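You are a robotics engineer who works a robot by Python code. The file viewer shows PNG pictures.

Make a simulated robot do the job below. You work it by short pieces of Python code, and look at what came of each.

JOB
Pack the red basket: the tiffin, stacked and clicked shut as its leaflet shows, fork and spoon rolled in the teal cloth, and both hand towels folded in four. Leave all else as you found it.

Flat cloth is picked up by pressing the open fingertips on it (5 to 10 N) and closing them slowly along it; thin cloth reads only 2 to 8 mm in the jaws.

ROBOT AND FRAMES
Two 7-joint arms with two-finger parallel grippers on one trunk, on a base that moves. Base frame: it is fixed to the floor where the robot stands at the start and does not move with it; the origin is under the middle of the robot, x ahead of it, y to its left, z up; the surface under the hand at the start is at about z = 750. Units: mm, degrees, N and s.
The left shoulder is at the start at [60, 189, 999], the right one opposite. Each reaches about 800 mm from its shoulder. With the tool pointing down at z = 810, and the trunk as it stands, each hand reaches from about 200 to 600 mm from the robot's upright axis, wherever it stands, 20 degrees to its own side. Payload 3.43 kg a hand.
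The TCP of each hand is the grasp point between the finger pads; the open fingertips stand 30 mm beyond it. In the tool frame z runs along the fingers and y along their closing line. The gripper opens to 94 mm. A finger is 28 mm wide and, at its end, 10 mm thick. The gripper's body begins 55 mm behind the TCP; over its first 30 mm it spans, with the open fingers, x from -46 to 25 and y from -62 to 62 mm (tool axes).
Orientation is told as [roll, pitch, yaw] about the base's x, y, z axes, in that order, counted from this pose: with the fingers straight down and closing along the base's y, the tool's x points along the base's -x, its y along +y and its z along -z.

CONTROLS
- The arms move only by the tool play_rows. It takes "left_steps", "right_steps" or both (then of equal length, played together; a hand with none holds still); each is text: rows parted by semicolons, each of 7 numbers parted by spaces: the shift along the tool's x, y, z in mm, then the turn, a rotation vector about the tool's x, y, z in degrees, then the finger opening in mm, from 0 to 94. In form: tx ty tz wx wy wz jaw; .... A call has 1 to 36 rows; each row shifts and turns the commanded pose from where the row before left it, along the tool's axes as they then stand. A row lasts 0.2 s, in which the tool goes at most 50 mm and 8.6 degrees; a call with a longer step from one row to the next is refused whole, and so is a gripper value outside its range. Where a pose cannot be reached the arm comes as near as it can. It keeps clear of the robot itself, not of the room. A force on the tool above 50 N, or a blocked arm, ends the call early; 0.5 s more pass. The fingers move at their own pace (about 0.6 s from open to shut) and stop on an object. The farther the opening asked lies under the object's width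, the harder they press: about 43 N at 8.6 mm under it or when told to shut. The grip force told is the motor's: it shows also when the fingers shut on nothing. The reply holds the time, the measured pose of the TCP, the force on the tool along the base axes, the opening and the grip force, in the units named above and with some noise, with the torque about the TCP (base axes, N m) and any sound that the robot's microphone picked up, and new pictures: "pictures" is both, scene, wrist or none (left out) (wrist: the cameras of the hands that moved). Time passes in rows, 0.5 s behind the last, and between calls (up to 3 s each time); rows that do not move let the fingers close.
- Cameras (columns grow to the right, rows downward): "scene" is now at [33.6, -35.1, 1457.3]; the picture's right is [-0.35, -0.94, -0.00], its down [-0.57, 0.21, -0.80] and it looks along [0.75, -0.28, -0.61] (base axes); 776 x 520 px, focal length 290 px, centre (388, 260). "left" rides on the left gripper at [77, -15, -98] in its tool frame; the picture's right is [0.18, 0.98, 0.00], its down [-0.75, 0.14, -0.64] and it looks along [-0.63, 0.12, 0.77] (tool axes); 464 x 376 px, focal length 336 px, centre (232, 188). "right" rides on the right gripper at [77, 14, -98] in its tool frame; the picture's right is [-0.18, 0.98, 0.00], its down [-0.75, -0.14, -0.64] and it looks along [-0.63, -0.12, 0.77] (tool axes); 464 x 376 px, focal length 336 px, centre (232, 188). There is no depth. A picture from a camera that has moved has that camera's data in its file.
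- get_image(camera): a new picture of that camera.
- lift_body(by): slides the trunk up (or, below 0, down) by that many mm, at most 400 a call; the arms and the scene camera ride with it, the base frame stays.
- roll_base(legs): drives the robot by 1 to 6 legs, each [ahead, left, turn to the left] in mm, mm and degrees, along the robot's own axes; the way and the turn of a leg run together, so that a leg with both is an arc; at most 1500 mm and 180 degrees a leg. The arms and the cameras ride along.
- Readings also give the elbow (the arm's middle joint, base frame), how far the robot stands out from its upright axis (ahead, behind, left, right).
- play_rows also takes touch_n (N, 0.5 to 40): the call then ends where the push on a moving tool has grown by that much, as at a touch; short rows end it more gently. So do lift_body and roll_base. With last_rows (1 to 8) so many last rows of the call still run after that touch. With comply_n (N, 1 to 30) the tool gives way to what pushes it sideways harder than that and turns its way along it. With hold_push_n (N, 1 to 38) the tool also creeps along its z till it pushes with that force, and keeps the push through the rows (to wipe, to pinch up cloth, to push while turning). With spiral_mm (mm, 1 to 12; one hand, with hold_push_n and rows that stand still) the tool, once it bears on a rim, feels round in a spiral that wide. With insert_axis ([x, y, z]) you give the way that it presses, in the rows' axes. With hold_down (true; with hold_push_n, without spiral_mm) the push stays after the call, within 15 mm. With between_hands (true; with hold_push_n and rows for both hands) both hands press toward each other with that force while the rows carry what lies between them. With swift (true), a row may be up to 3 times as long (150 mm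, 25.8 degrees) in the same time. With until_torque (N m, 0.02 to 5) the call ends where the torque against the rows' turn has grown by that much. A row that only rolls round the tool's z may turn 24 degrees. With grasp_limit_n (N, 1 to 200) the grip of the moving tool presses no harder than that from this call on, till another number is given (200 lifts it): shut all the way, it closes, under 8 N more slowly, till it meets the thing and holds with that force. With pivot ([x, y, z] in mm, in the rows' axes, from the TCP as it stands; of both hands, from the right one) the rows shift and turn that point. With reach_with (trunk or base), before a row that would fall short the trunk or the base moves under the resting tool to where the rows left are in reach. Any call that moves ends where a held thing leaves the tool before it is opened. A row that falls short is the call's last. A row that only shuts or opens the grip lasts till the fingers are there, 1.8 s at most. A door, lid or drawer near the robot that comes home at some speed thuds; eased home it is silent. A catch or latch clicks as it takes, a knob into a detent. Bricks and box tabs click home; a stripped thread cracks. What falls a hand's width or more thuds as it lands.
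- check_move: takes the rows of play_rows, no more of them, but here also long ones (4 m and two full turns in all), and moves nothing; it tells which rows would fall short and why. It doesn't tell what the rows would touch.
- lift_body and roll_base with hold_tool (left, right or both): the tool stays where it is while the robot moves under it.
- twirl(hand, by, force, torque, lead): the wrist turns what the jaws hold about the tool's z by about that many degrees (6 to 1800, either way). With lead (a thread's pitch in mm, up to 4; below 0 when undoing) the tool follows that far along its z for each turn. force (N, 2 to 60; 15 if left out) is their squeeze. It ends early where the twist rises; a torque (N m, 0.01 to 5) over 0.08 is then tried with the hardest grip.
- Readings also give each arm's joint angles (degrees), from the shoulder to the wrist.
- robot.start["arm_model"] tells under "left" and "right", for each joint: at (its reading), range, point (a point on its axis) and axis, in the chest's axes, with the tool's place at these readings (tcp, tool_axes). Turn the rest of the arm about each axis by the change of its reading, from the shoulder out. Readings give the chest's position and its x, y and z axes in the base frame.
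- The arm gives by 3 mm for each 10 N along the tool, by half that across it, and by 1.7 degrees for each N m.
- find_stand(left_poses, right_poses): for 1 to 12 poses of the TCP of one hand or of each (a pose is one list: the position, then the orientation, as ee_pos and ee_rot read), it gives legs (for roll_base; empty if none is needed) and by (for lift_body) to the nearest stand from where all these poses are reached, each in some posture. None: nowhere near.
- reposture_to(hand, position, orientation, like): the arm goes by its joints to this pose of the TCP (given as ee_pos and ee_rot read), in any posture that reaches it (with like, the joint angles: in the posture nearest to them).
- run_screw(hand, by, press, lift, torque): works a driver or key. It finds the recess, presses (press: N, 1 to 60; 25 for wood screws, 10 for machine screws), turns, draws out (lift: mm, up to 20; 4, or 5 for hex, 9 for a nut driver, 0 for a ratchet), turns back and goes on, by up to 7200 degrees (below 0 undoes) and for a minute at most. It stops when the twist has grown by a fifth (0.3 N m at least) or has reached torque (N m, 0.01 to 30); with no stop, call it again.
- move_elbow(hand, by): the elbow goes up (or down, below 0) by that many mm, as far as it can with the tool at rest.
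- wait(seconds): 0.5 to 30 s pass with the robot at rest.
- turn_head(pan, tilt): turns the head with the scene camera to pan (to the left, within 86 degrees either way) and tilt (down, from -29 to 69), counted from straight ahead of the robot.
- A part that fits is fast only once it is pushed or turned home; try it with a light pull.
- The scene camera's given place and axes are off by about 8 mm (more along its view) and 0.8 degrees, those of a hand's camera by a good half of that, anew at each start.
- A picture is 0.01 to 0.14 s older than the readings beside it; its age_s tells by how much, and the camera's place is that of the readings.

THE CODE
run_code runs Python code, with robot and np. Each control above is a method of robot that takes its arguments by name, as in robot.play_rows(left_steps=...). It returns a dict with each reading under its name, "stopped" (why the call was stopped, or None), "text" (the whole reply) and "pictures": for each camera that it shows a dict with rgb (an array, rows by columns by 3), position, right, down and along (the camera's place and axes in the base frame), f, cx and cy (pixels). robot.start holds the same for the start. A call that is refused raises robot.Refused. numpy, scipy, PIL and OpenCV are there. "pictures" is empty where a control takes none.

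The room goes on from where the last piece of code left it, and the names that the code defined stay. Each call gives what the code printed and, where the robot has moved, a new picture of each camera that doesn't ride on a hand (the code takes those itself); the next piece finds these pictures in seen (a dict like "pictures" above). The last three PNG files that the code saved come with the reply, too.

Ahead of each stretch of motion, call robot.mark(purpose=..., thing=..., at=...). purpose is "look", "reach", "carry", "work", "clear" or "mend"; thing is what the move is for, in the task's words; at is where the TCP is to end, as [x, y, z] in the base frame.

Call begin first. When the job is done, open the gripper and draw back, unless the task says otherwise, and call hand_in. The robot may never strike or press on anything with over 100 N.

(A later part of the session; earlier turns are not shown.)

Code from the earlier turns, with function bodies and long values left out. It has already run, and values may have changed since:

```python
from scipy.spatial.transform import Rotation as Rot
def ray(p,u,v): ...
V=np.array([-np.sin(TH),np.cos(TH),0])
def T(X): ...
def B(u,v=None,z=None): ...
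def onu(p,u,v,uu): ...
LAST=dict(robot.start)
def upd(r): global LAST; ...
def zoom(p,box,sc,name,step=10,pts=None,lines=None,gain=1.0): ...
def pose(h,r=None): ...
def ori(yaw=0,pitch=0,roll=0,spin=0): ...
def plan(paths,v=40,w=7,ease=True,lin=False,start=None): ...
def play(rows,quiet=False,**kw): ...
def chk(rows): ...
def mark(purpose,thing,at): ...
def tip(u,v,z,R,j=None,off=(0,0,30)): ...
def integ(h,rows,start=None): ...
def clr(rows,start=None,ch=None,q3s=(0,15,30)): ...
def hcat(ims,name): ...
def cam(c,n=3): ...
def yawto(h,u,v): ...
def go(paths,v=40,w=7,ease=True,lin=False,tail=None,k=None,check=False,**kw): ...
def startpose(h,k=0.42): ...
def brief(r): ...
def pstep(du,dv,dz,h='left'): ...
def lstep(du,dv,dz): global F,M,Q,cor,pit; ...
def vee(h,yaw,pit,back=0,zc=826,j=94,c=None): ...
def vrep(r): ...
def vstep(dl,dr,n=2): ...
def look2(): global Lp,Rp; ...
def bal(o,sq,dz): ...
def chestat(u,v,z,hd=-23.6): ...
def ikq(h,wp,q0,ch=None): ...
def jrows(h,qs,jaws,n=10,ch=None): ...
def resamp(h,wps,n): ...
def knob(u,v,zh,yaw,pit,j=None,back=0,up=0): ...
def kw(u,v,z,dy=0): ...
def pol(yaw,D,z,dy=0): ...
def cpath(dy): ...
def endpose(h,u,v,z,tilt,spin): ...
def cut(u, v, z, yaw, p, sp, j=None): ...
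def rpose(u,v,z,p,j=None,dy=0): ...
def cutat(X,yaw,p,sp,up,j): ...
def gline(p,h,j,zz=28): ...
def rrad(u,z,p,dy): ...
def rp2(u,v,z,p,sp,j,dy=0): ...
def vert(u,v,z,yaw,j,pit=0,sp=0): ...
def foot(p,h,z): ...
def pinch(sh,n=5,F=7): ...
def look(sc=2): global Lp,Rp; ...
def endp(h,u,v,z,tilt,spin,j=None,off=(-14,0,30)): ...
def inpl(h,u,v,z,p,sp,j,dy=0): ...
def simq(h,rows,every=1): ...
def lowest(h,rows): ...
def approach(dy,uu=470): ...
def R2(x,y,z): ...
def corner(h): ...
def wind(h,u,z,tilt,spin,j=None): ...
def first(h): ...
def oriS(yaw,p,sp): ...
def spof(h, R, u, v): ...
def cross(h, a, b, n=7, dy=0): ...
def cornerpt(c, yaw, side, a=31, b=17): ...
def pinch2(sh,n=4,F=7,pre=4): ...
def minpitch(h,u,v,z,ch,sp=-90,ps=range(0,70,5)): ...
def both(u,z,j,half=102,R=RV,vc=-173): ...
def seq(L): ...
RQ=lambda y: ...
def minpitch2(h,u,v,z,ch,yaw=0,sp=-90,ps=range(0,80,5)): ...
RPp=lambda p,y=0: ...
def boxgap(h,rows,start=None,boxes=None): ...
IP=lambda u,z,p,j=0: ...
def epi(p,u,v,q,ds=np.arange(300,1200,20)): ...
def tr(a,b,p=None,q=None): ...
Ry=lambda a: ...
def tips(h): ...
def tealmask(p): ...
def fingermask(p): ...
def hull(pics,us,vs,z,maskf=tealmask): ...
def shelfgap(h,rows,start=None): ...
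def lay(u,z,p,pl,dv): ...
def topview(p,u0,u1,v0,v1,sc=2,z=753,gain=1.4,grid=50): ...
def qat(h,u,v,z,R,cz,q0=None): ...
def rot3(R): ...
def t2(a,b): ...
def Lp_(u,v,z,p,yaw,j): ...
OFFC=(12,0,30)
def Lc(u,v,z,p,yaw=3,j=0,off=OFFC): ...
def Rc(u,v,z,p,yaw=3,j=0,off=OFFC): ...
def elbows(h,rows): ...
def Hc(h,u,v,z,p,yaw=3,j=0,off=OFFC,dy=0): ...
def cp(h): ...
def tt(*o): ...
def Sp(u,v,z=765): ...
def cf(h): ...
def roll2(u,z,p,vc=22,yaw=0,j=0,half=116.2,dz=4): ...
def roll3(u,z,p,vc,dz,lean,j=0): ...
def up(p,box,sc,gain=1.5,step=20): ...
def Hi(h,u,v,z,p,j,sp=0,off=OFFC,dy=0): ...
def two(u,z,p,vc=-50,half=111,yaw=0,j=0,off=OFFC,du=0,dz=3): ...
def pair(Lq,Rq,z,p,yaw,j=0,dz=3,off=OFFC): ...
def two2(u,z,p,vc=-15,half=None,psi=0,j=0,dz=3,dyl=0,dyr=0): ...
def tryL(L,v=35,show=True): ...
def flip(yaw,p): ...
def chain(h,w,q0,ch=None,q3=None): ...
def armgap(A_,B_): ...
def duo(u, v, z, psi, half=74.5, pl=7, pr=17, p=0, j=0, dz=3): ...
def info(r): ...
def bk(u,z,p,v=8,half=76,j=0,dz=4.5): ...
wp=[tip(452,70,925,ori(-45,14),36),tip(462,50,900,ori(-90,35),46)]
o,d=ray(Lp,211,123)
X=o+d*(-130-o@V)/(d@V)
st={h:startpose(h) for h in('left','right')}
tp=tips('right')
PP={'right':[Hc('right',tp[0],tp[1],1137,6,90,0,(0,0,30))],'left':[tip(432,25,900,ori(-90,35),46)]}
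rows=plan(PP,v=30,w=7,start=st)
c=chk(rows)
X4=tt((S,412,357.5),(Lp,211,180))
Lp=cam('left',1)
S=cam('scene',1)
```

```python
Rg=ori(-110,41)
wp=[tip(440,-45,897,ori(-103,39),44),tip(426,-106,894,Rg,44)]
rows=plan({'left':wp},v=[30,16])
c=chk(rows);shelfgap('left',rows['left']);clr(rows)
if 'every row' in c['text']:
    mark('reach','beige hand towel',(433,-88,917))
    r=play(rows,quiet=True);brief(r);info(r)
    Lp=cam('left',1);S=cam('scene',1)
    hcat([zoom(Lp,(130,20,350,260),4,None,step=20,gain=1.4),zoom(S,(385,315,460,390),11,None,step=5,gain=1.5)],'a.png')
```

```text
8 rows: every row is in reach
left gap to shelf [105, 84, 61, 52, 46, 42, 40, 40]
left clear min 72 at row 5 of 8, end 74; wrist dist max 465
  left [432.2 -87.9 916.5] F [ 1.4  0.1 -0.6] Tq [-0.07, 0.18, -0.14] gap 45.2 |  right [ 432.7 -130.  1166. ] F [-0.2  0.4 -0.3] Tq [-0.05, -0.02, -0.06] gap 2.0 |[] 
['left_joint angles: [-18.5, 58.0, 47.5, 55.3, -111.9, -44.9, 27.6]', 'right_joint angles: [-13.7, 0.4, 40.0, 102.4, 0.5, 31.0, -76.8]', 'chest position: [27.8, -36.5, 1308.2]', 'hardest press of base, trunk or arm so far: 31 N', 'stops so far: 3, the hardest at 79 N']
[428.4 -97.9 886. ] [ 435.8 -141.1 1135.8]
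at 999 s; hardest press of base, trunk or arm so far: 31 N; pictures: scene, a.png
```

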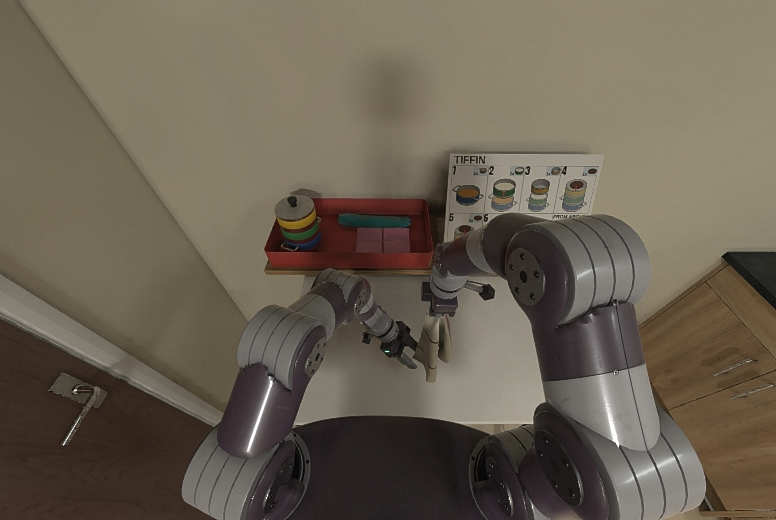

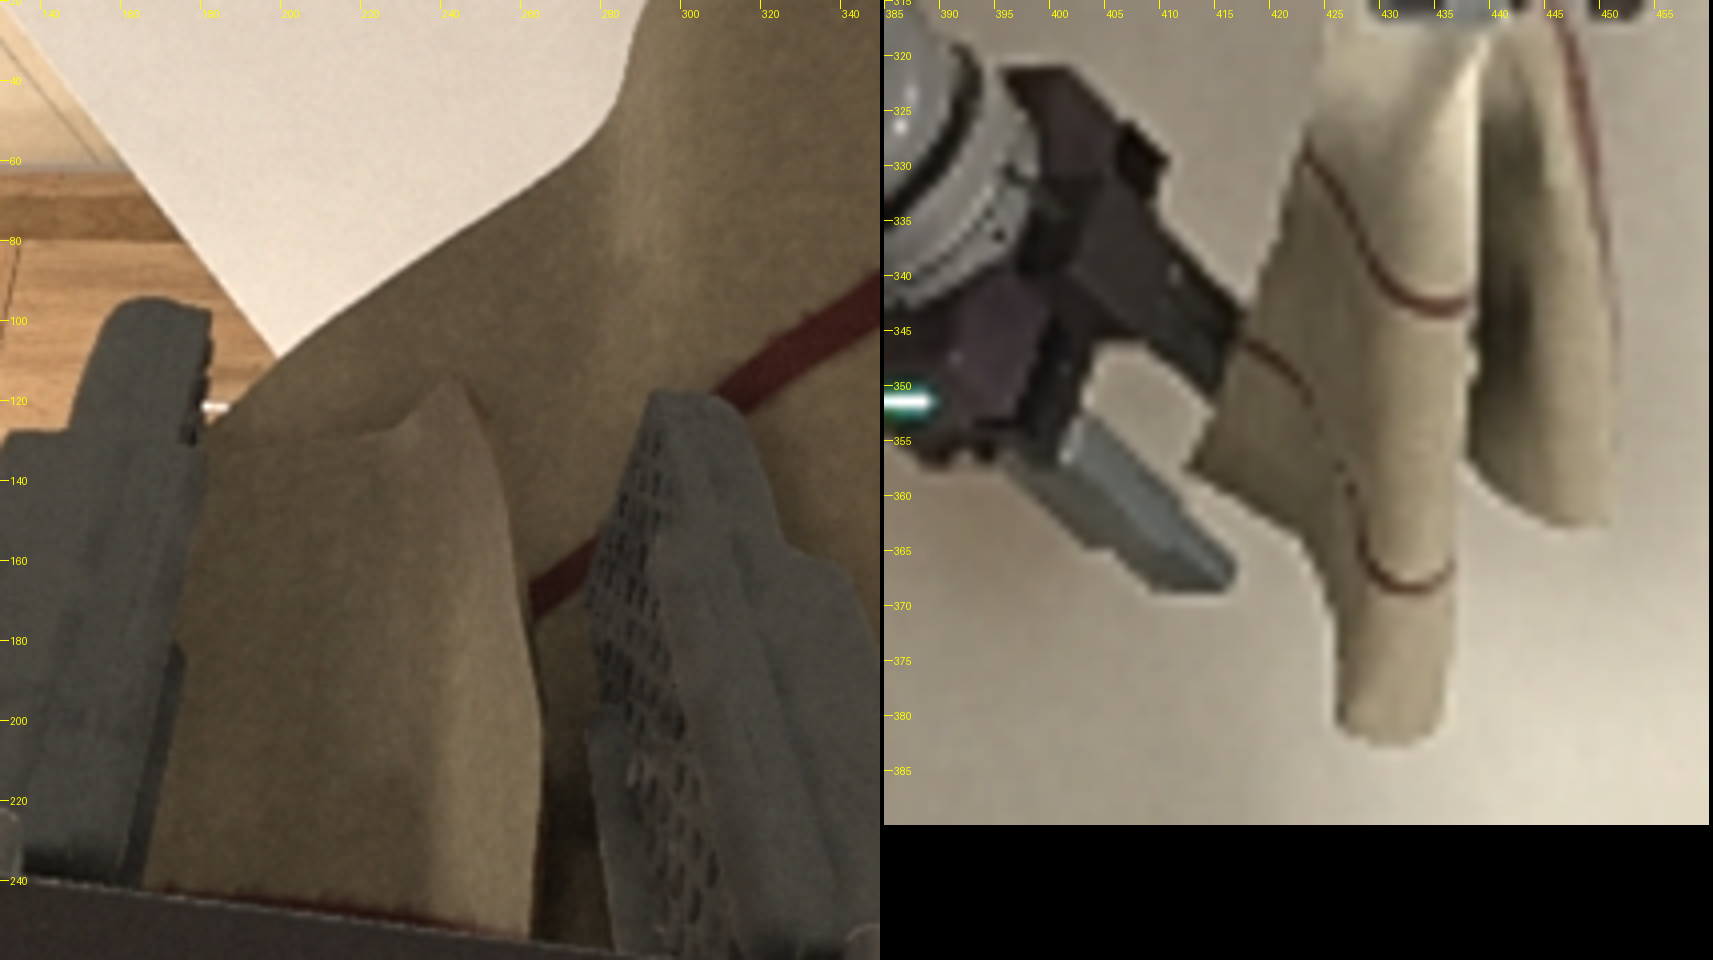

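```python
X=tt((S,412.5,357.5),(Lp,242,114));P,R=pose('left');print('in tool',np.round(R.T@(B(*X)-P),1))
mark('work','beige hand towel',(430,-95,917))
r=go({'left':[tip(423,-114,895,Rg,30),tip(423,-114,895,Rg,0)]},v=8,tail=[0,0],quiet=True);brief(r);print(LAST['left_gripper_force'])
Lp=cam('left',1);S=cam('scene',1)
hcat([zoom(Lp,(130,20,350,260),4,None,step=20,gain=1.4),zoom(S,(385,315,460,390),11,None,step=5,gain=1.5)],'a.png')
```

```text
[427.7 -92.7 888.2] [2.8, 2.8]
in tool [14.  -2.5 25.3]
  left [429.5 -94.9 917.6] F [ 0.9 -0.1 -0.2] Tq [-0.03, 0.11, -0.1] gap 5.9 |  right [ 432.7 -129.8 1165.9] F [-0.2  0.5 -0.4] Tq [-0.06, -0.01, -0.06] gap 2.0 |[] 
43.3
at 1001 s; hardest press of base, trunk or arm so far: 31 N; pictures: scene, a.png
```

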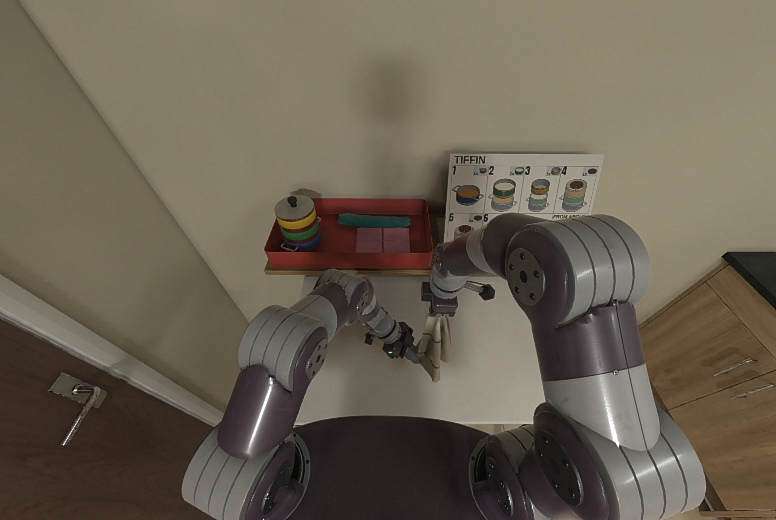

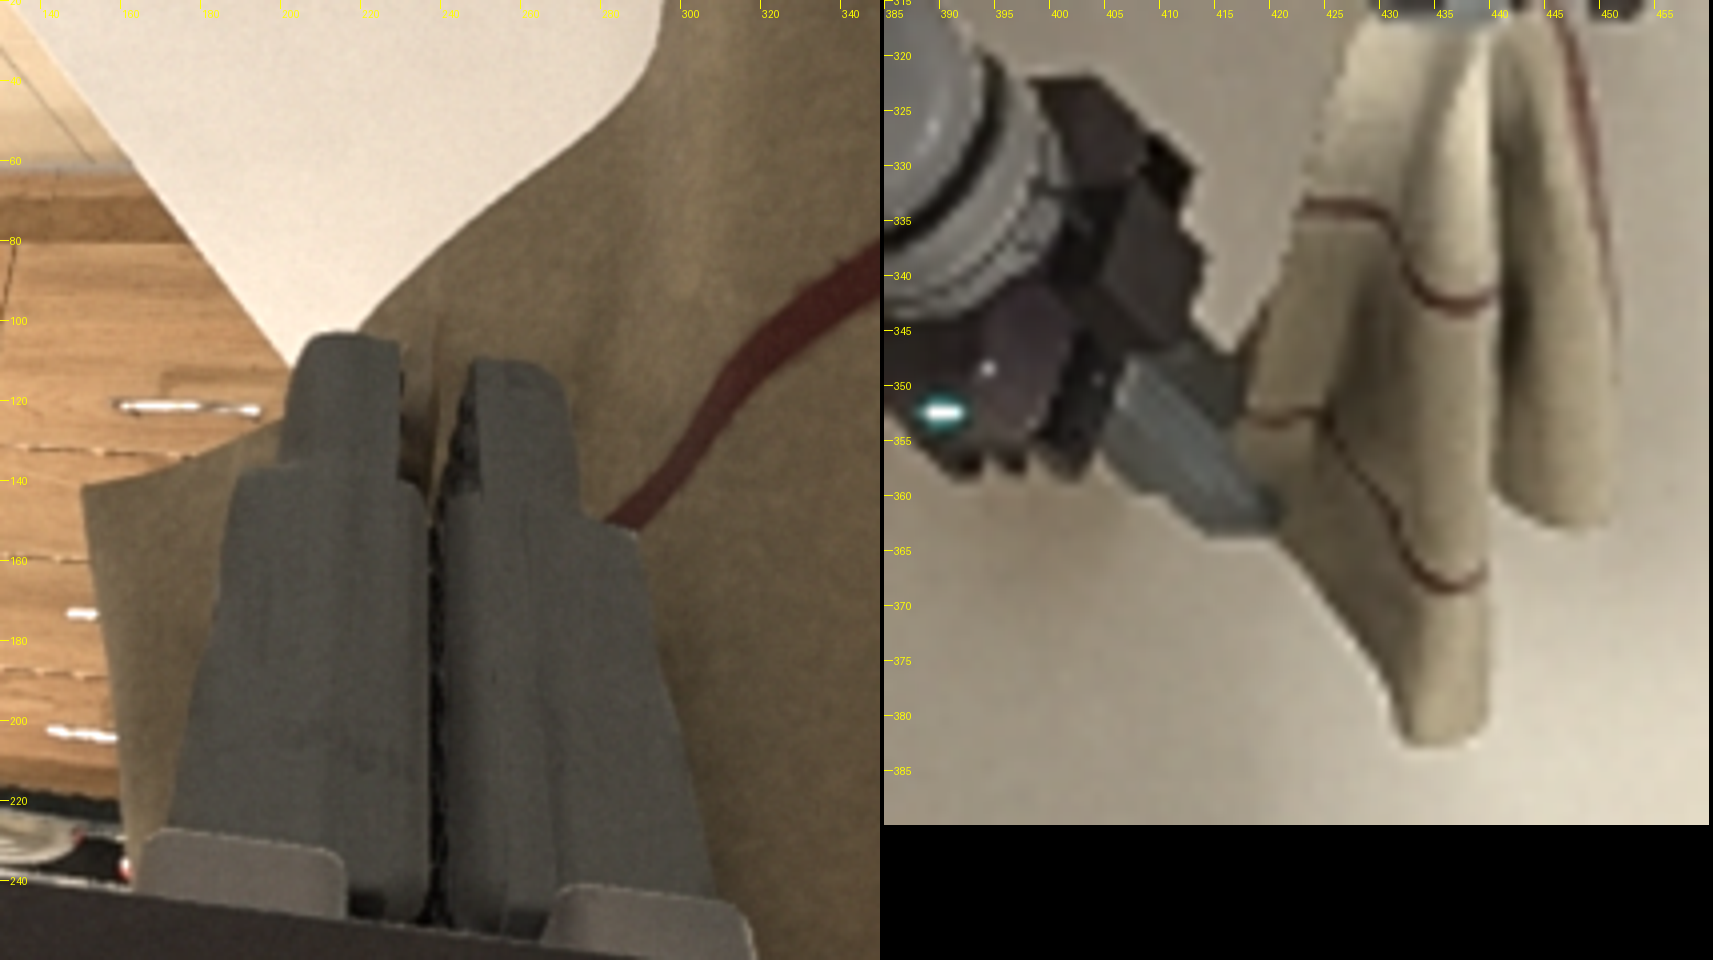

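```python
def lean(h,u,v,z,yaw,side,p,j=0,off=(0,0,30)):
    R=ori(yaw,side);y=np.radians(yawto(h,u,v));ax=B(np.sin(y),-np.cos(y),0)
    return tip(u,v,z,Rot.from_rotvec(ax*p,degrees=True).as_matrix()@R,j,off)
st={h:startpose(h) for h in('left','right')}
PP={'left':[lean('left',425,-40,935,-102,30,16),lean('left',422,45,1010,-95,12,25),lean('left',415,88,1095,-90,0,22)],
    'right':[Hc('right',433,-132,1130,6,62,0,(0,0,30)),Hc('right',425,-135,1112,6,30,0,(0,0,30)),Hc('right',415,-135,1092,6,0,0,(0,0,30))]}
rows=plan(PP,v=32,w=7.5,start=st)
c=chk(rows)
for h in rows: simq(h,rows[h]);shelfgap(h,rows[h]);elbows(h,rows[h])
print([round(np.linalg.norm(a[0]+a[1][:,2]*30-b[0]-b[1][:,2]*30)) for a,b in zip(integ('left',rows['left']),integ('right',rows['right']))])
```

```text
13 rows: every row is in reach
left [[-107, -42, 23], [-101, -39, 14], [-94, -37, 5], [-87, -36, -3], [-82, -33, -9], [-77, -29, -12], [-73, -25, -16], [-68, -21, -19], [-66, -16, -18], [-67, -12, -15], [-68, -7, -12], [-67, -2, -10], [-67, 0, -9]] [-14, -12, 58, 113, -67, 0, -9]
left gap to shelf [59, 88, 109, 123, 125, 128, 131, 138, 143, 148, 157, 159, 161]
left elbow,wrist [[357, 79, 1326, 466, 42, 1079], [320, 120, 1374, 408, 100, 1116], [261, 141, 1434, 359, 126, 1180], [209, 147, 1492, 332, 125, 1250], [200, 142, 1551, 330, 109, 1313]] [200, 142, 1551, 330, 109, 1313]
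right [[1, 31, -73], [0, 31, -66], [0, 30, -58], [0, 30, -51], [0, 29, -43], [0, 28, -36], [0, 27, -28], [0, 26, -21], [0, 25, -13], [0, 24, -6], [0, 23, 2], [0, 22, 10], [0, 21, 13]] [-14, 2, 45, 105, 0, 21, 13]
right gap to shelf [123, 119, 115, 113, 112, 112, 114, 119, 125, 134, 142, 149, 151]
right elbow,wrist [[227, -180, 1565, 412, -136, 1369], [228, -180, 1564, 409, -138, 1364], [231, -180, 1560, 404, -140, 1353], [236, -178, 1555, 398, -141, 1339], [240, -177, 1550, 391, -141, 1326]] [240, -177, 1550, 391, -141, 1326]
[239, 232, 224, 217, 212, 209, 207, 207, 207, 210, 214, 220, 223]
at 1004 s; hardest press of base, trunk or arm so far: 31 N; pictures: scene
```

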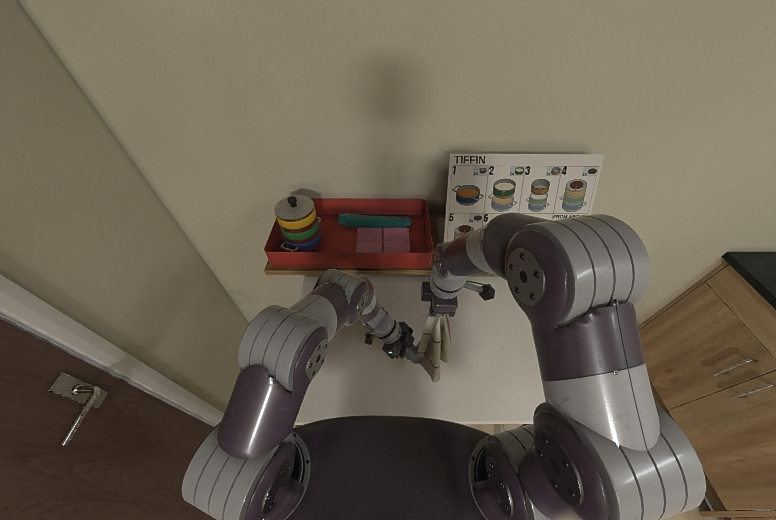

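```python
mark('work','beige hand towel',(410,-25,1122))
r=play(rows,quiet=True);brief(r);info(r)
Lp=cam('left',1);Rp=cam('right',1);hcat([zoom(p_,(0,0,464,280),2,None,step=40,gain=1.2) for p_ in(Lp,Rp)],'a.png')
S=cam('scene',1);zoom(S,(320,290,480,410),7,'s.png',step=10,gain=1.5)
```

```text
left [ 403.9   91.  1121.9] F [ 0.5 -4.1 -1.1] Tq [0.08, 0.04, 0.01] gap 5.9 |  right [ 411.6 -134.8 1121.6] F [-0.5  3.9  0.4] Tq [0.04, 0.01, 0.09] gap 2.0 |[] 
['left_joint angles: [-13.7, -12.5, 59.1, 111.6, -59.2, -0.2, -16.7]', 'right_joint angles: [-13.8, 0.0, 49.0, 103.1, 0.2, 21.6, 13.6]', 'chest position: [26.9, -35.8, 1311.7]', 'hardest press of base, trunk or arm so far: 31 N', 'stops so far: 3, the hardest at 79 N']
[ 414.9  100.2 1092.9] [ 402.8 -133.9 1090.5]
at 1010 s; hardest press of base, trunk or arm so far: 31 N; pictures: scene, a.png, s.png
```

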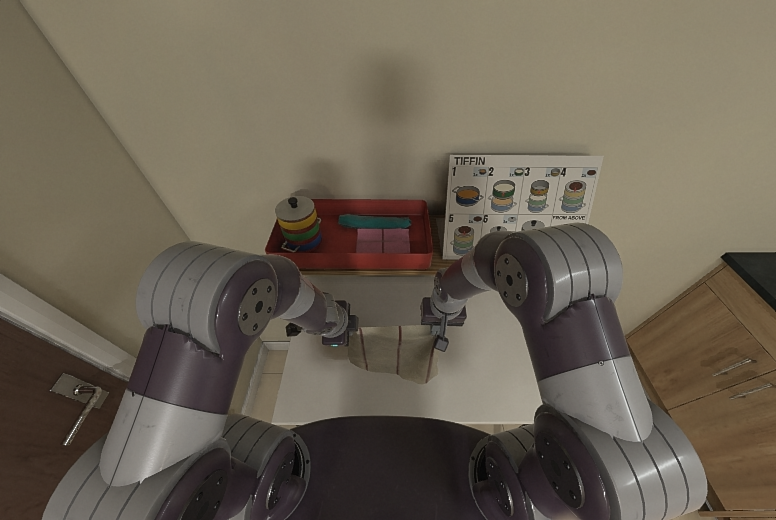

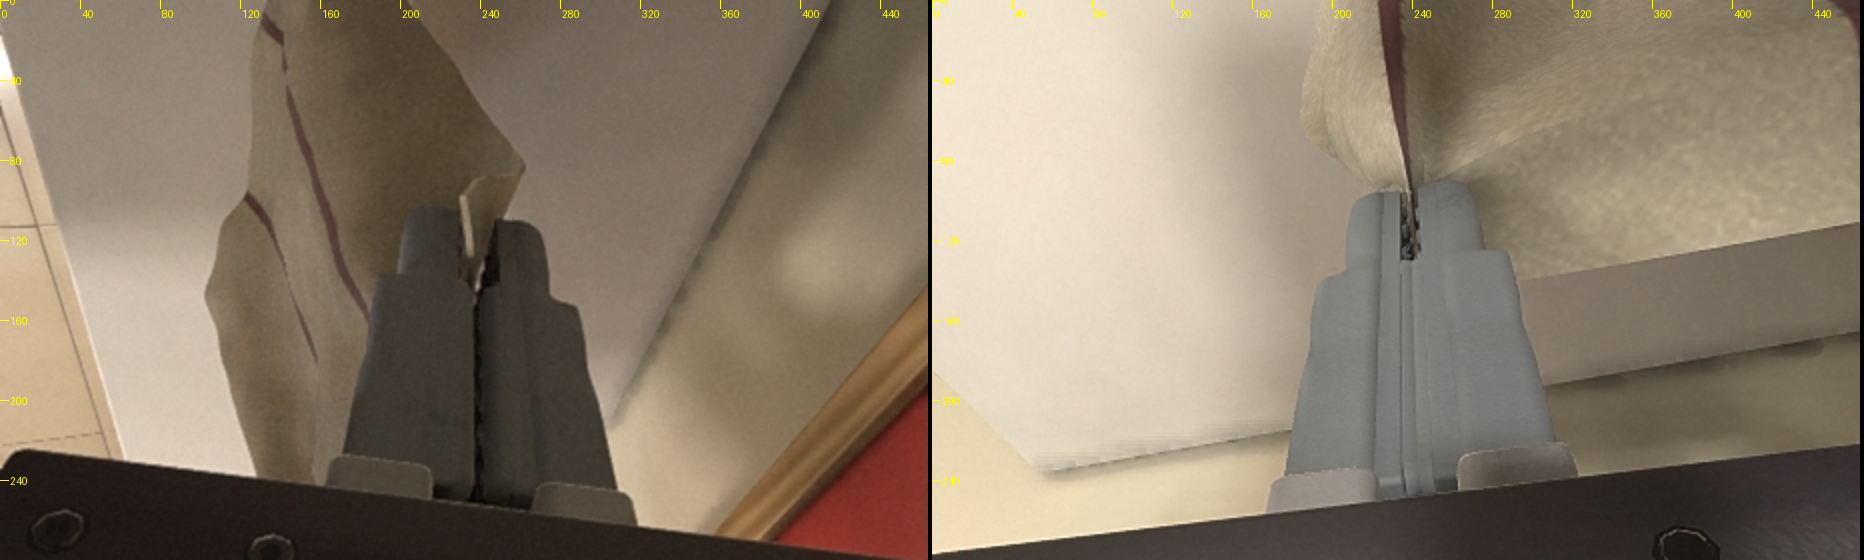

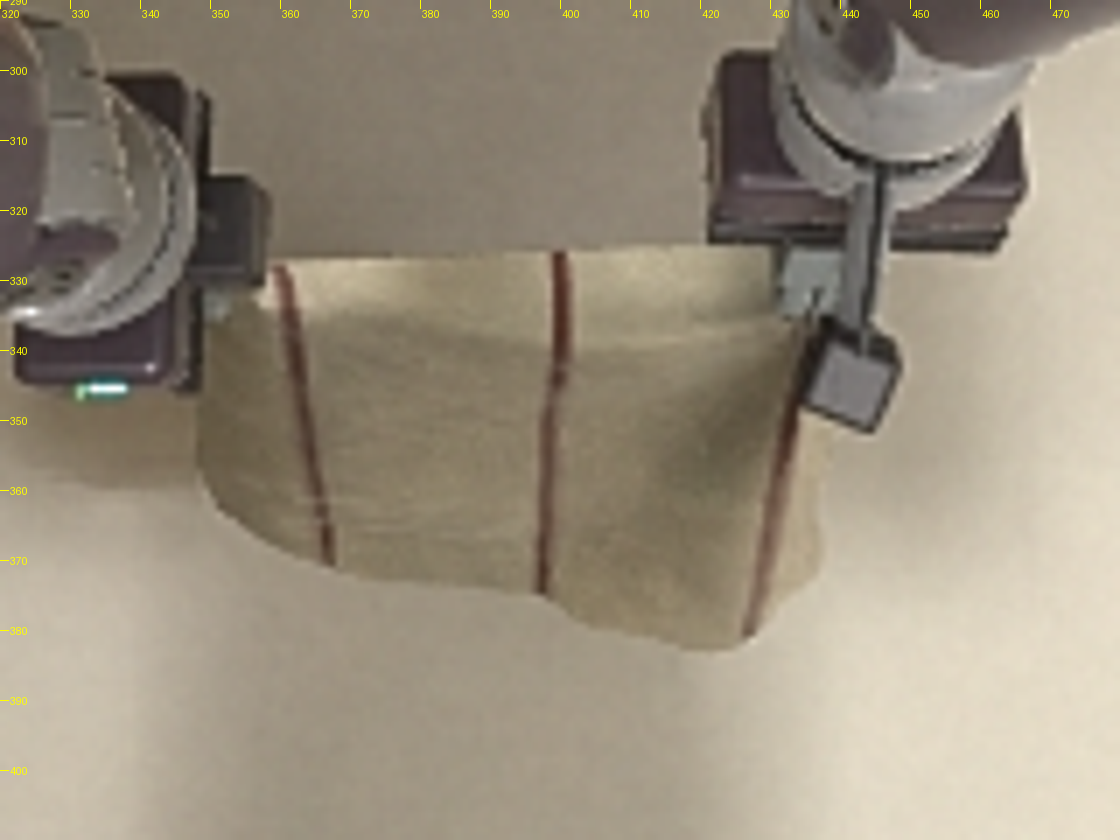

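```python
PS=25;fv=np.array([np.cos(np.radians(PS)),np.sin(np.radians(PS))]);ev=np.array([-fv[1],fv[0]])
L0=np.array([325.,-85.]);TP=(0,0,30)
def lay1(s,z,pl,pr,d=216,j=0,lag=0):
    a=L0+s*fv;b=a-d*ev-lag*fv
    return {'left':Hc('left',a[0],a[1],z+3,pl,PS-90,j,TP),'right':Hc('right',b[0],b[1],z,pr,PS,j,TP)}
st={h:startpose(h) for h in('left','right')}
A0={'left':Hc('left',375,5,1075,20,-78,0,TP),'right':Hc('right',415,-207,1072,6,12,0,TP)}
LA=[A0,lay1(0,1048,17,5)]
LB=[lay1(2,1034,17,5),lay1(26,1008,17,6),lay1(83,986,17,9),lay1(136,947,18,15),lay1(186,874,19,22),lay1(245,800,20,30),lay1(275,768,22,33,lag=10)]
rows=tryL(LA+LB,v=[32,32,16,26,30,28,28,28,20])
for h in rows: shelfgap(h,rows[h]);elbows(h,rows[h])
clr(rows)
```

```text
23 every row is in reach
left [[-57, 0, -14], [-52, 0, -9], [-47, 0, -5], [-42, 1, 0], [-36, 2, 6], [-31, 2, 10], [-29, 0, 12], [2, -4, -19], [0, -6, -21], [0, -6, -25], [0, -5, -29], [0, -6, -32], [0, -6, -34], [0, -7, -37], [0, -7, -38], [0, -8, -40], [0, -8, -42], [0, -7, -43], [0, -6, -45], [0, -4, -47], [0, -3, -48], [0, -2, -49], [1, -2, -50]] [-16, 82, 36, 43, 1, -2, -50]
right [[0, 21, 9], [0, 20, 0], [0, 18, -8], [0, 18, -17], [1, 17, -26], [1, 17, -34], [0, 16, -38], [0, 14, -37], [0, 13, -35], [0, 12, -33], [0, 12, -31], [1, 10, -29], [1, 7, -28], [1, 5, -27], [2, 2, -28], [-2, -1, -22], [-1, -3, -23], [-1, -5, -22], [0, -5, -22], [0, -6, -21], [0, -6, -21], [0, -5, -21], [0, -5, -20]] [-4, 94, 28, 30, 0, -5, -20]
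left gap to shelf [166, 174, 182, 193, 207, 216, 215, 209, 191, 168, 143, 123, 106, 95, 89, 88, 92, 89, 81, 80, 73, 70, 70]
left elbow,wrist [[201, 137, 1549, 326, 99, 1310], [198, 100, 1536, 300, 30, 1293], [204, 50, 1521, 279, -34, 1273], [253, 36, 1484, 318, -19, 1226], [301, 49, 1442, 377, 5, 1184], [337, 56, 1377, 414, 20, 1117], [362, 71, 1303, 454, 37, 1049], [370, 88, 1240, 486, 53, 996]] [370, 90, 1231, 490, 55, 989]
right gap to shelf [151, 150, 144, 138, 132, 126, 120, 114, 96, 75, 51, 34, 23, 16, 22, 30, 30, 28, 41, 39, 46, 56, 62]
right elbow,wrist [[239, -182, 1547, 390, -152, 1322], [252, -216, 1537, 391, -221, 1302], [269, -248, 1519, 397, -276, 1279], [311, -239, 1475, 432, -256, 1231], [346, -220, 1426, 475, -226, 1185], [372, -208, 1357, 492, -208, 1112], [382, -197, 1272, 514, -190, 1033], [374, -190, 1198, 528, -179, 973]] [372, -190, 1188, 529, -178, 965]
left clear min 79 at row 22 of 23, end 79; wrist dist max 519
right clear min 40 at row 14 of 23, end 61; wrist dist max 554
at 1014 s; hardest press of base, trunk or arm so far: 31 N; pictures: scene
```

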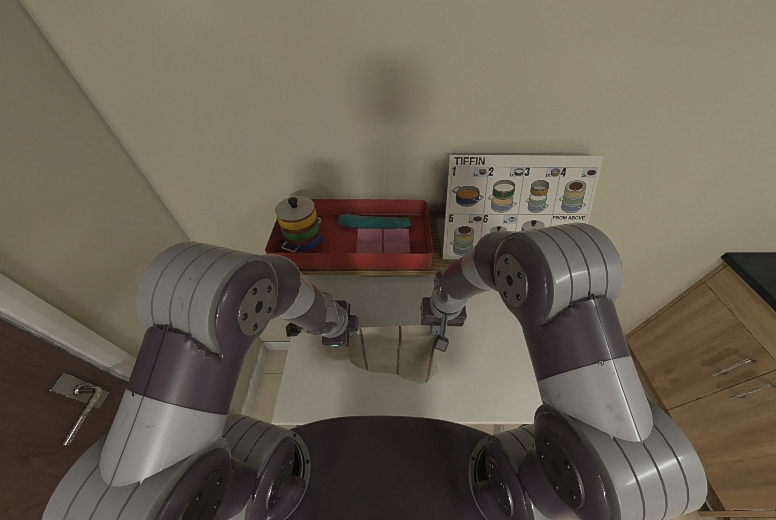

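```python
print([np.round(T(onu(S,*q,415))) for q in((367,371),(397,375),(427,381))])
mark('work','beige hand towel',(365,-180,1078))
r=go(seq(LA),v=28,check=True,quiet=True);brief(r);info(r)
r=upd(robot.wait(seconds=1.0))
Lp=cam('left',1);S=cam('scene',1)
hcat([zoom(Lp,(60,0,330,240),3.2,None,step=20,gain=1.3),zoom(S,(385,320,520,430),7,None,step=10,gain=1.5)],'a.png')
```

```text
[array([415.,  55., 796.]), array([415., -46., 765.]), array([ 415., -154.,  713.])]
left clear min 184 at row 0 of 8, end 246; wrist dist max 273
right clear min 146 at row 7 of 8, end 146; wrist dist max 307
  left [ 320.1  -79.4 1079.8] F [ 2.  -4.1 -1.2] Tq [0.08, 0.06, -0.02] gap 5.9 |  right [ 413.  -281.3 1077.9] F [-2.3  4.   0.7] Tq [0.05, 0.01, 0.01] gap 2.0 |[] 
['left_joint angles: [-48.0, 0.5, 58.1, 103.8, -28.4, 0.4, 11.4]', 'right_joint angles: [12.1, 7.5, 50.9, 100.3, -1.0, 16.3, -36.4]', 'chest position: [26.5, -36.7, 1311.6]', 'hardest press of base, trunk or arm so far: 31 N', 'stops so far: 3, the hardest at 79 N']
[ 321.3  -75.3 1047.8] [ 404.6 -287.  1047.2]
at 1019 s; hardest press of base, trunk or arm so far: 31 N; pictures: scene, a.png
```

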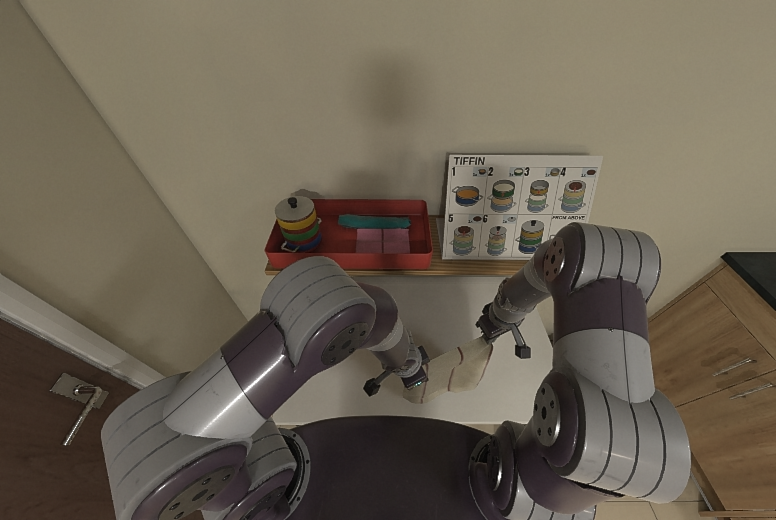

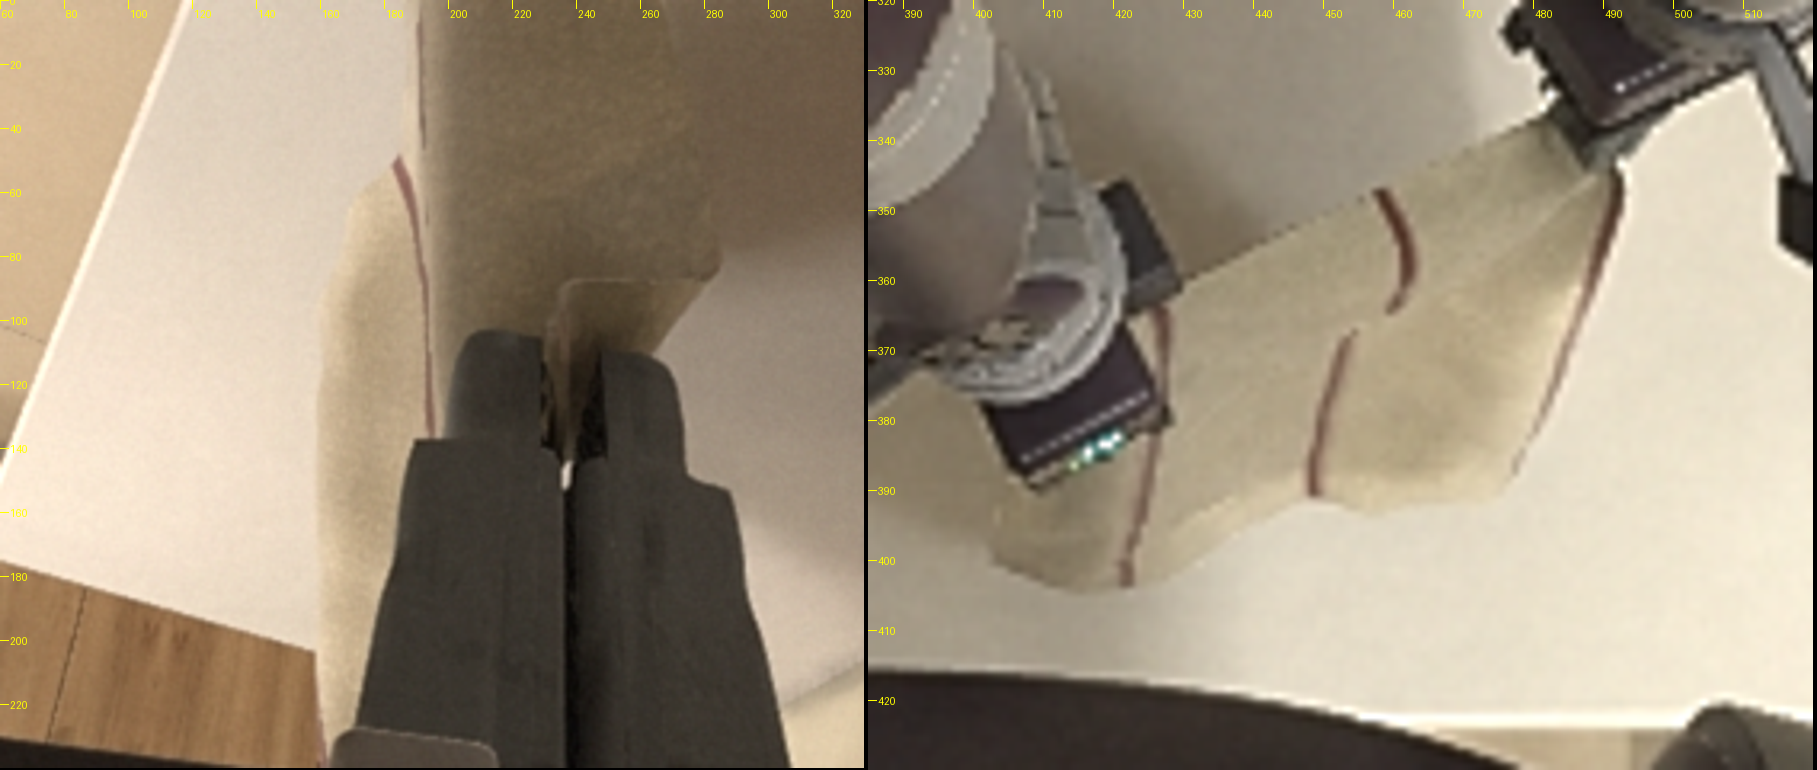

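```python
Lp=cam('left',1);S=cam('scene',1)
hcat([zoom(Lp,(140,0,260,100),6,None,step=10,gain=1.3),zoom(S,(395,360,490,420),9,None,step=10,gain=1.5)],'a.png')
tt((S,449,390.5),(Lp,184,49))
```

```text
[ 354.4 -209.6  815.5] [2.0, 2.0]
at 1023 s; hardest press of base, trunk or arm so far: 31 N; pictures: a.png
```

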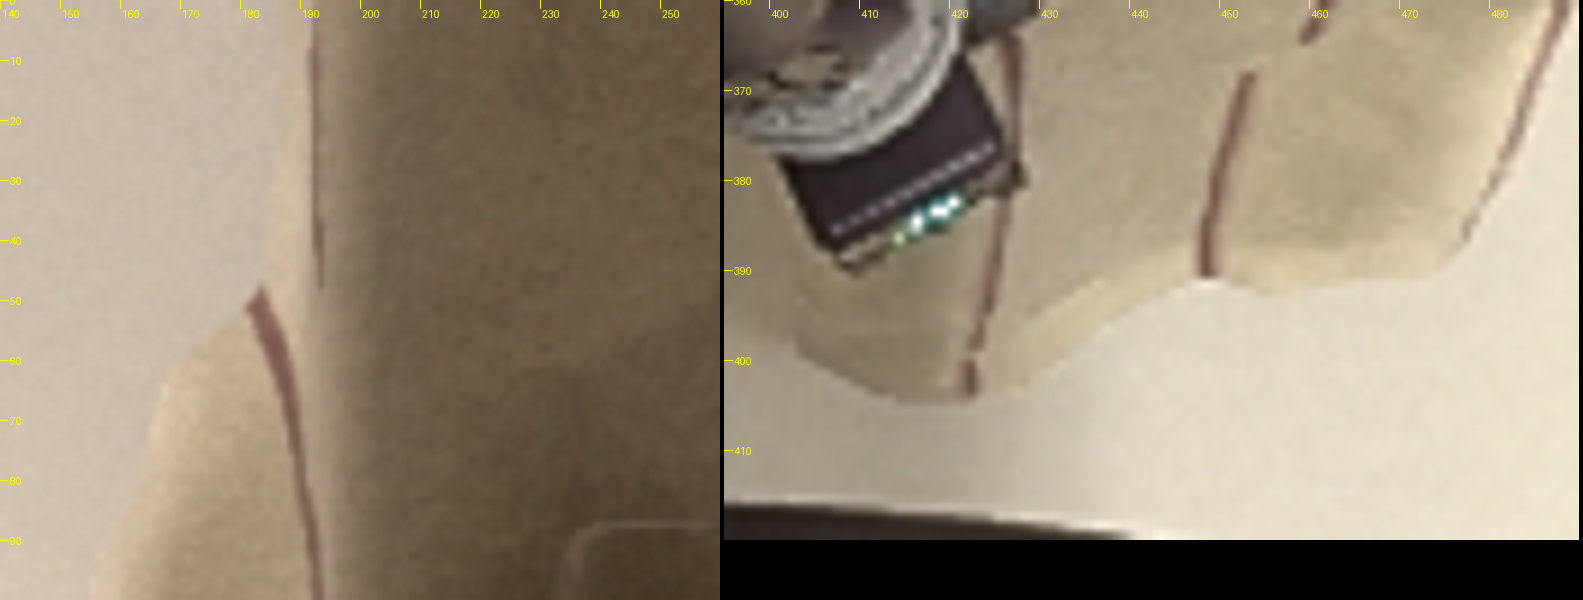

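```python
st={h:startpose(h) for h in('left','right')}
D=209
LB=[lay1(2,1010,17,5,D),lay1(26,986,17,7,D),lay1(83,964,17,12,D),lay1(136,925,18,19,D),lay1(186,852,19,25,D),lay1(232,792,20,30,D),lay1(256,768,21,32,D,lag=5)]
rows=tryL(LB,v=[18,26,30,28,28,26,18],show=False)
for h in rows: shelfgap(h,rows[h])
mark('work','beige hand towel',(590,-72,797))
r=play(rows,quiet=True);brief(r);info(r)
look();S=cam('scene',6);topview(S,260,720,-380,140,2.2,755,1.4).save('s.png')
```

```text
17 every row is in reach
left gap to shelf [213, 211, 208, 190, 167, 142, 124, 110, 100, 97, 102, 102, 95, 94, 86, 82, 80]
right gap to shelf [120, 118, 117, 100, 80, 60, 47, 38, 40, 43, 50, 47, 55, 56, 58, 64, 68]
  left [545.7  27.6 798.1] F [ 0.5 -1.5 -0.7] Tq [0.07, 0.05, 0.02] gap 5.9 |  right [ 626.5 -168.   794.6] F [-0.5  1.2  0.2] Tq [-0.0, 0.03, -0.02] gap 2.0 |[] 
['left_joint angles: [-17.0, 75.3, 48.0, 36.4, -41.8, -0.8, -6.1]', 'right_joint angles: [-5.1, 87.2, 38.9, 27.0, 8.7, -5.4, -29.0]', 'chest position: [28.5, -36.6, 1308.3]', 'hardest press of base, trunk or arm so far: 31 N', 'stops so far: 3, the hardest at 79 N']
[551.2  34.8 767.1] [ 633.2 -172.1  763.3]
at 1037 s; hardest press of base, trunk or arm so far: 31 N; pictures: scene, a.png, s.png
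```

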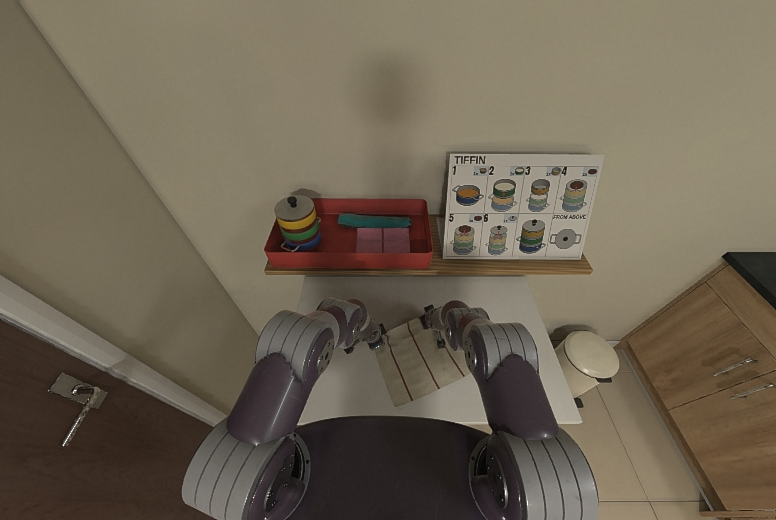

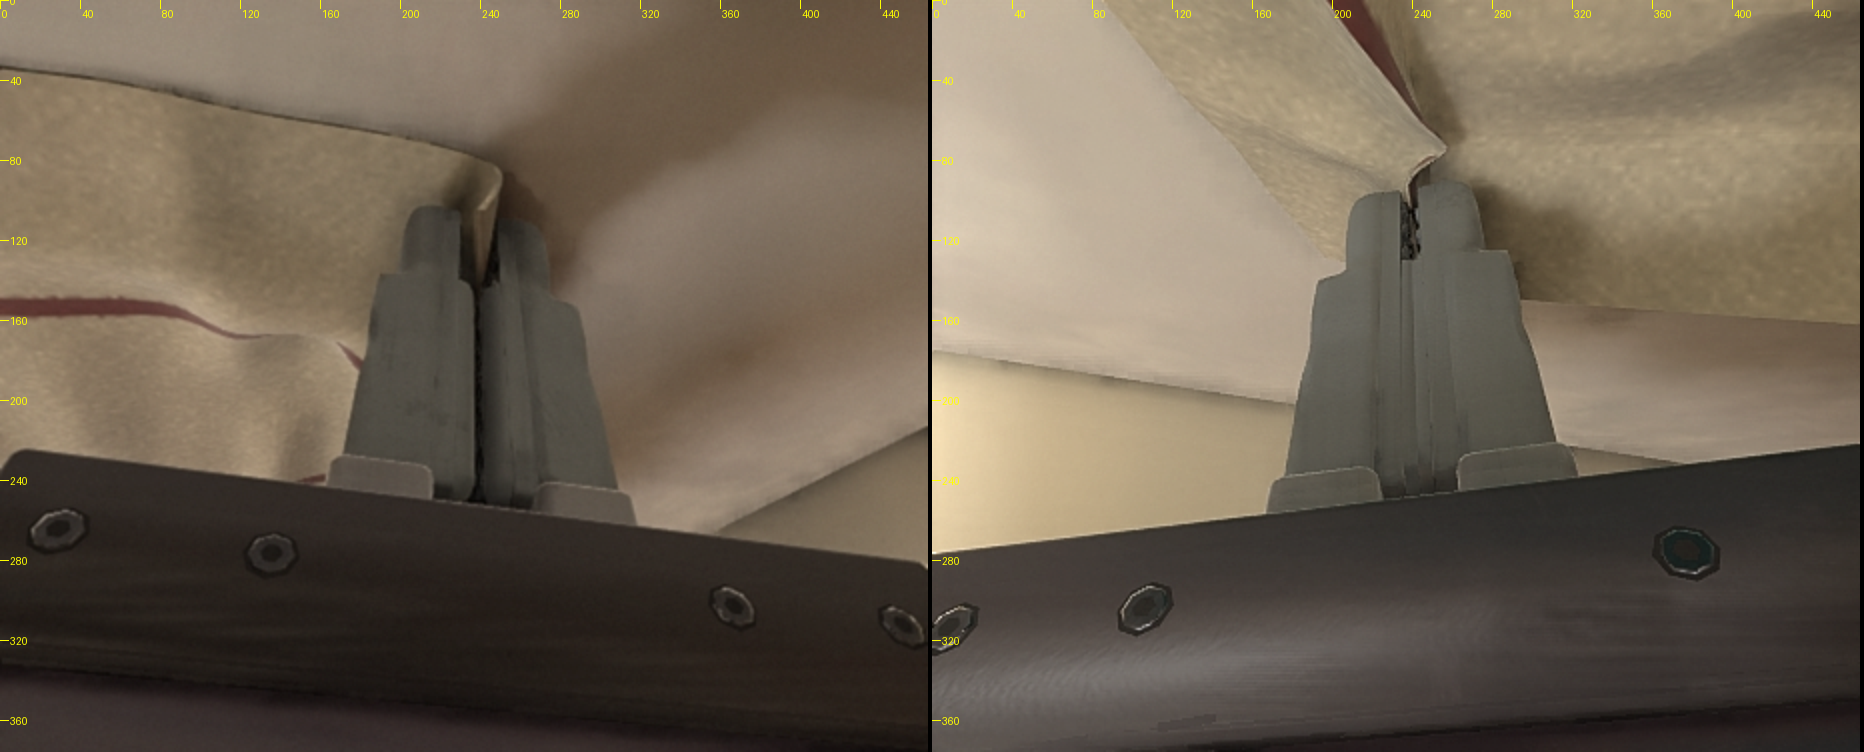

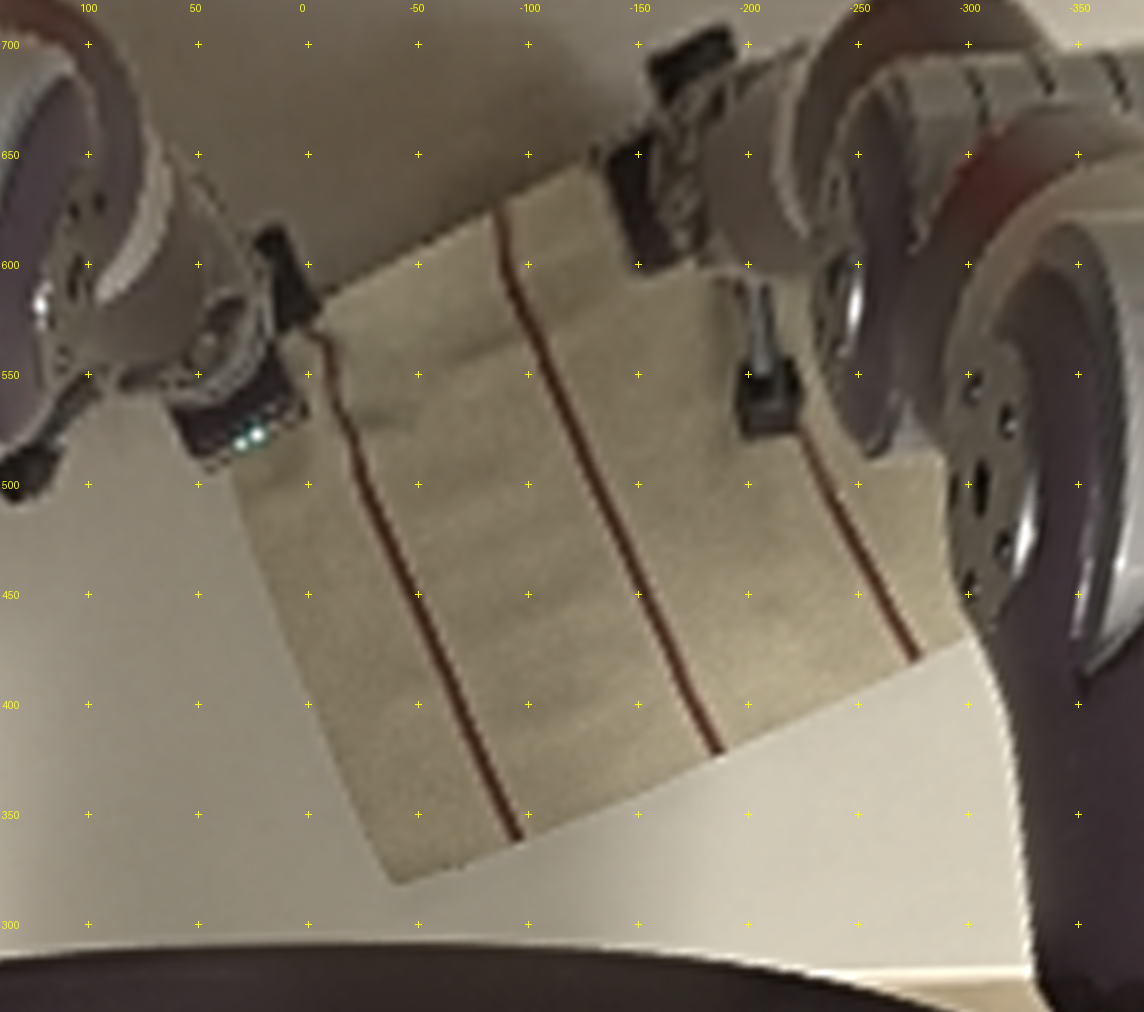

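```python
st={h:startpose(h) for h in('left','right')}
tl=tips('left');tr_=tips('right')
PP={'left':[Hc('left',tl[0]+1,tl[1],769,20,-65,22,TP),Hc('left',tl[0]+22,tl[1]+12,766,19,-65,24,TP),Hc('left',tl[0]+42,tl[1]+22,772,19,-66,24,TP),Hc('left',575,52,795,15,-67,23,TP),lean('left',556,48,795,-68,6,7,22),tip(543,41,782,ori(-68,10),22,OFFC)],
    'right':[Hc('right',tr_[0],tr_[1],769,32,25,22,TP),Hc('right',tr_[0]-8,tr_[1],800,31,22,24,TP),Hc('right',570,-150,815,22,5,24,TP),Hc('right',470,-110,815,12,-25,23,TP),Hc('right',385,-65,800,5,-52,22,TP),tip(344,-42,780,ori(-68,3),22,OFFC)]}
rows=plan(PP,v=[3,20,40,45,40,30],w=8,start=st)
c=chk(rows);clr(rows)
for h in rows: simq(h,rows[h],2);shelfgap(h,rows[h]);lowest(h,rows[h])
```

```text
16 rows: every row is in reach
left clear min 38 at row 15 of 16, end 38; wrist dist max 537
right clear min 54 at row 2 of 16, end 178; wrist dist max 541
left [[-42, 0, -6], [-43, 0, -7], [-42, 0, -10], [-3, 1, -50], [-1, 1, -53], [26, 5, -81], [33, 9, -88], [29, 16, -83]] [-13, 89, 9, 60, 28, 18, -81]
left gap to shelf [77, 67, 56, 48, 41, 37, 32, 29, 30, 29, 28, 26, 24, 19, 20, 14]
left lowest [761, 759, 758, 760, 763, 767, 774, 782, 787, 789, 789, 790, 790, 789, 784, 781]
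right [[1, -5, -21], [1, -5, -16], [4, -3, -4], [15, -4, 2], [23, -1, 12], [33, -1, 22], [44, 0, 33], [56, -3, 41]] [-35, 63, 50, 69, 60, -3, 43]
right gap to shelf [66, 55, 49, 56, 72, 86, 92, 100, 110, 122, 137, 150, 163, 176, 188, 193]
right lowest [759, 774, 792, 802, 809, 809, 809, 809, 810, 810, 808, 804, 799, 793, 784, 779]
at 1040 s; hardest press of base, trunk or arm so far: 31 N; pictures: scene
```

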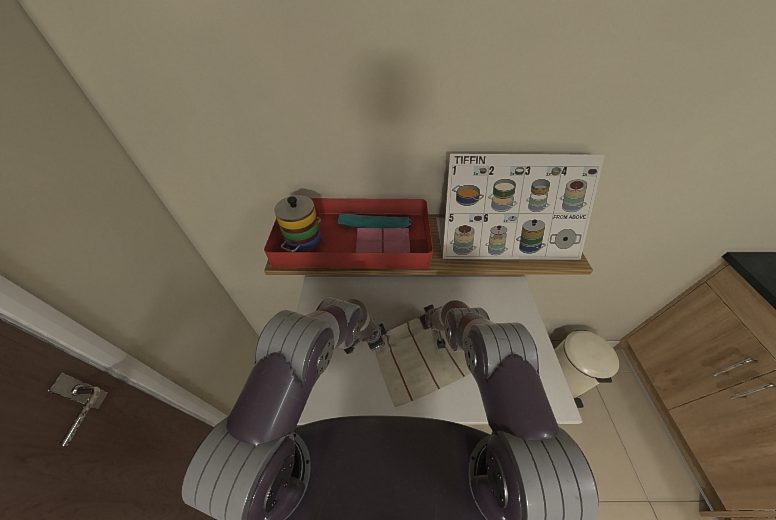

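```python
rows={h:[[0]*6+[22]]+x for h,x in rows.items()}
mark('clear','beige hand towel',(580,-50,810))
r=play({h:x[:7] for h,x in rows.items()},quiet=True)
mark('reach','beige hand towel',(445,0,812))
r=play({h:x[7:] for h,x in rows.items()},quiet=True);brief(r);info(r)
look();hcat([topview(Lp,480,620,-30,110,6,758,1.5,grid=20),topview(Rp,280,420,-110,30,6,754,1.0,grid=20)],'s.png')
```

```text
left [546.2  35.4 814.5] F [ 0.5  0.  -0.4] Tq [-0.03, 0.1, -0.03] gap 22.1 |  right [347.7 -53.2 811.5] F [-0.1  0.6  0.1] Tq [-0.08, -0.01, 0.0] gap 21.8 |[] 
['left_joint angles: [-12.9, 101.6, -18.1, 76.5, -150.5, -15.7, 97.1]', 'right_joint angles: [-34.4, 65.5, 43.7, 75.8, 29.8, -5.5, 72.5]', 'chest position: [28.6, -35.8, 1308.3]', 'hardest press of base, trunk or arm so far: 31 N', 'stops so far: 3, the hardest at 79 N']
[543.9  41.8 782.9] [343.8 -43.3 781. ]
at 1047 s; hardest press of base, trunk or arm so far: 31 N; pictures: scene, a.png, s.png
```

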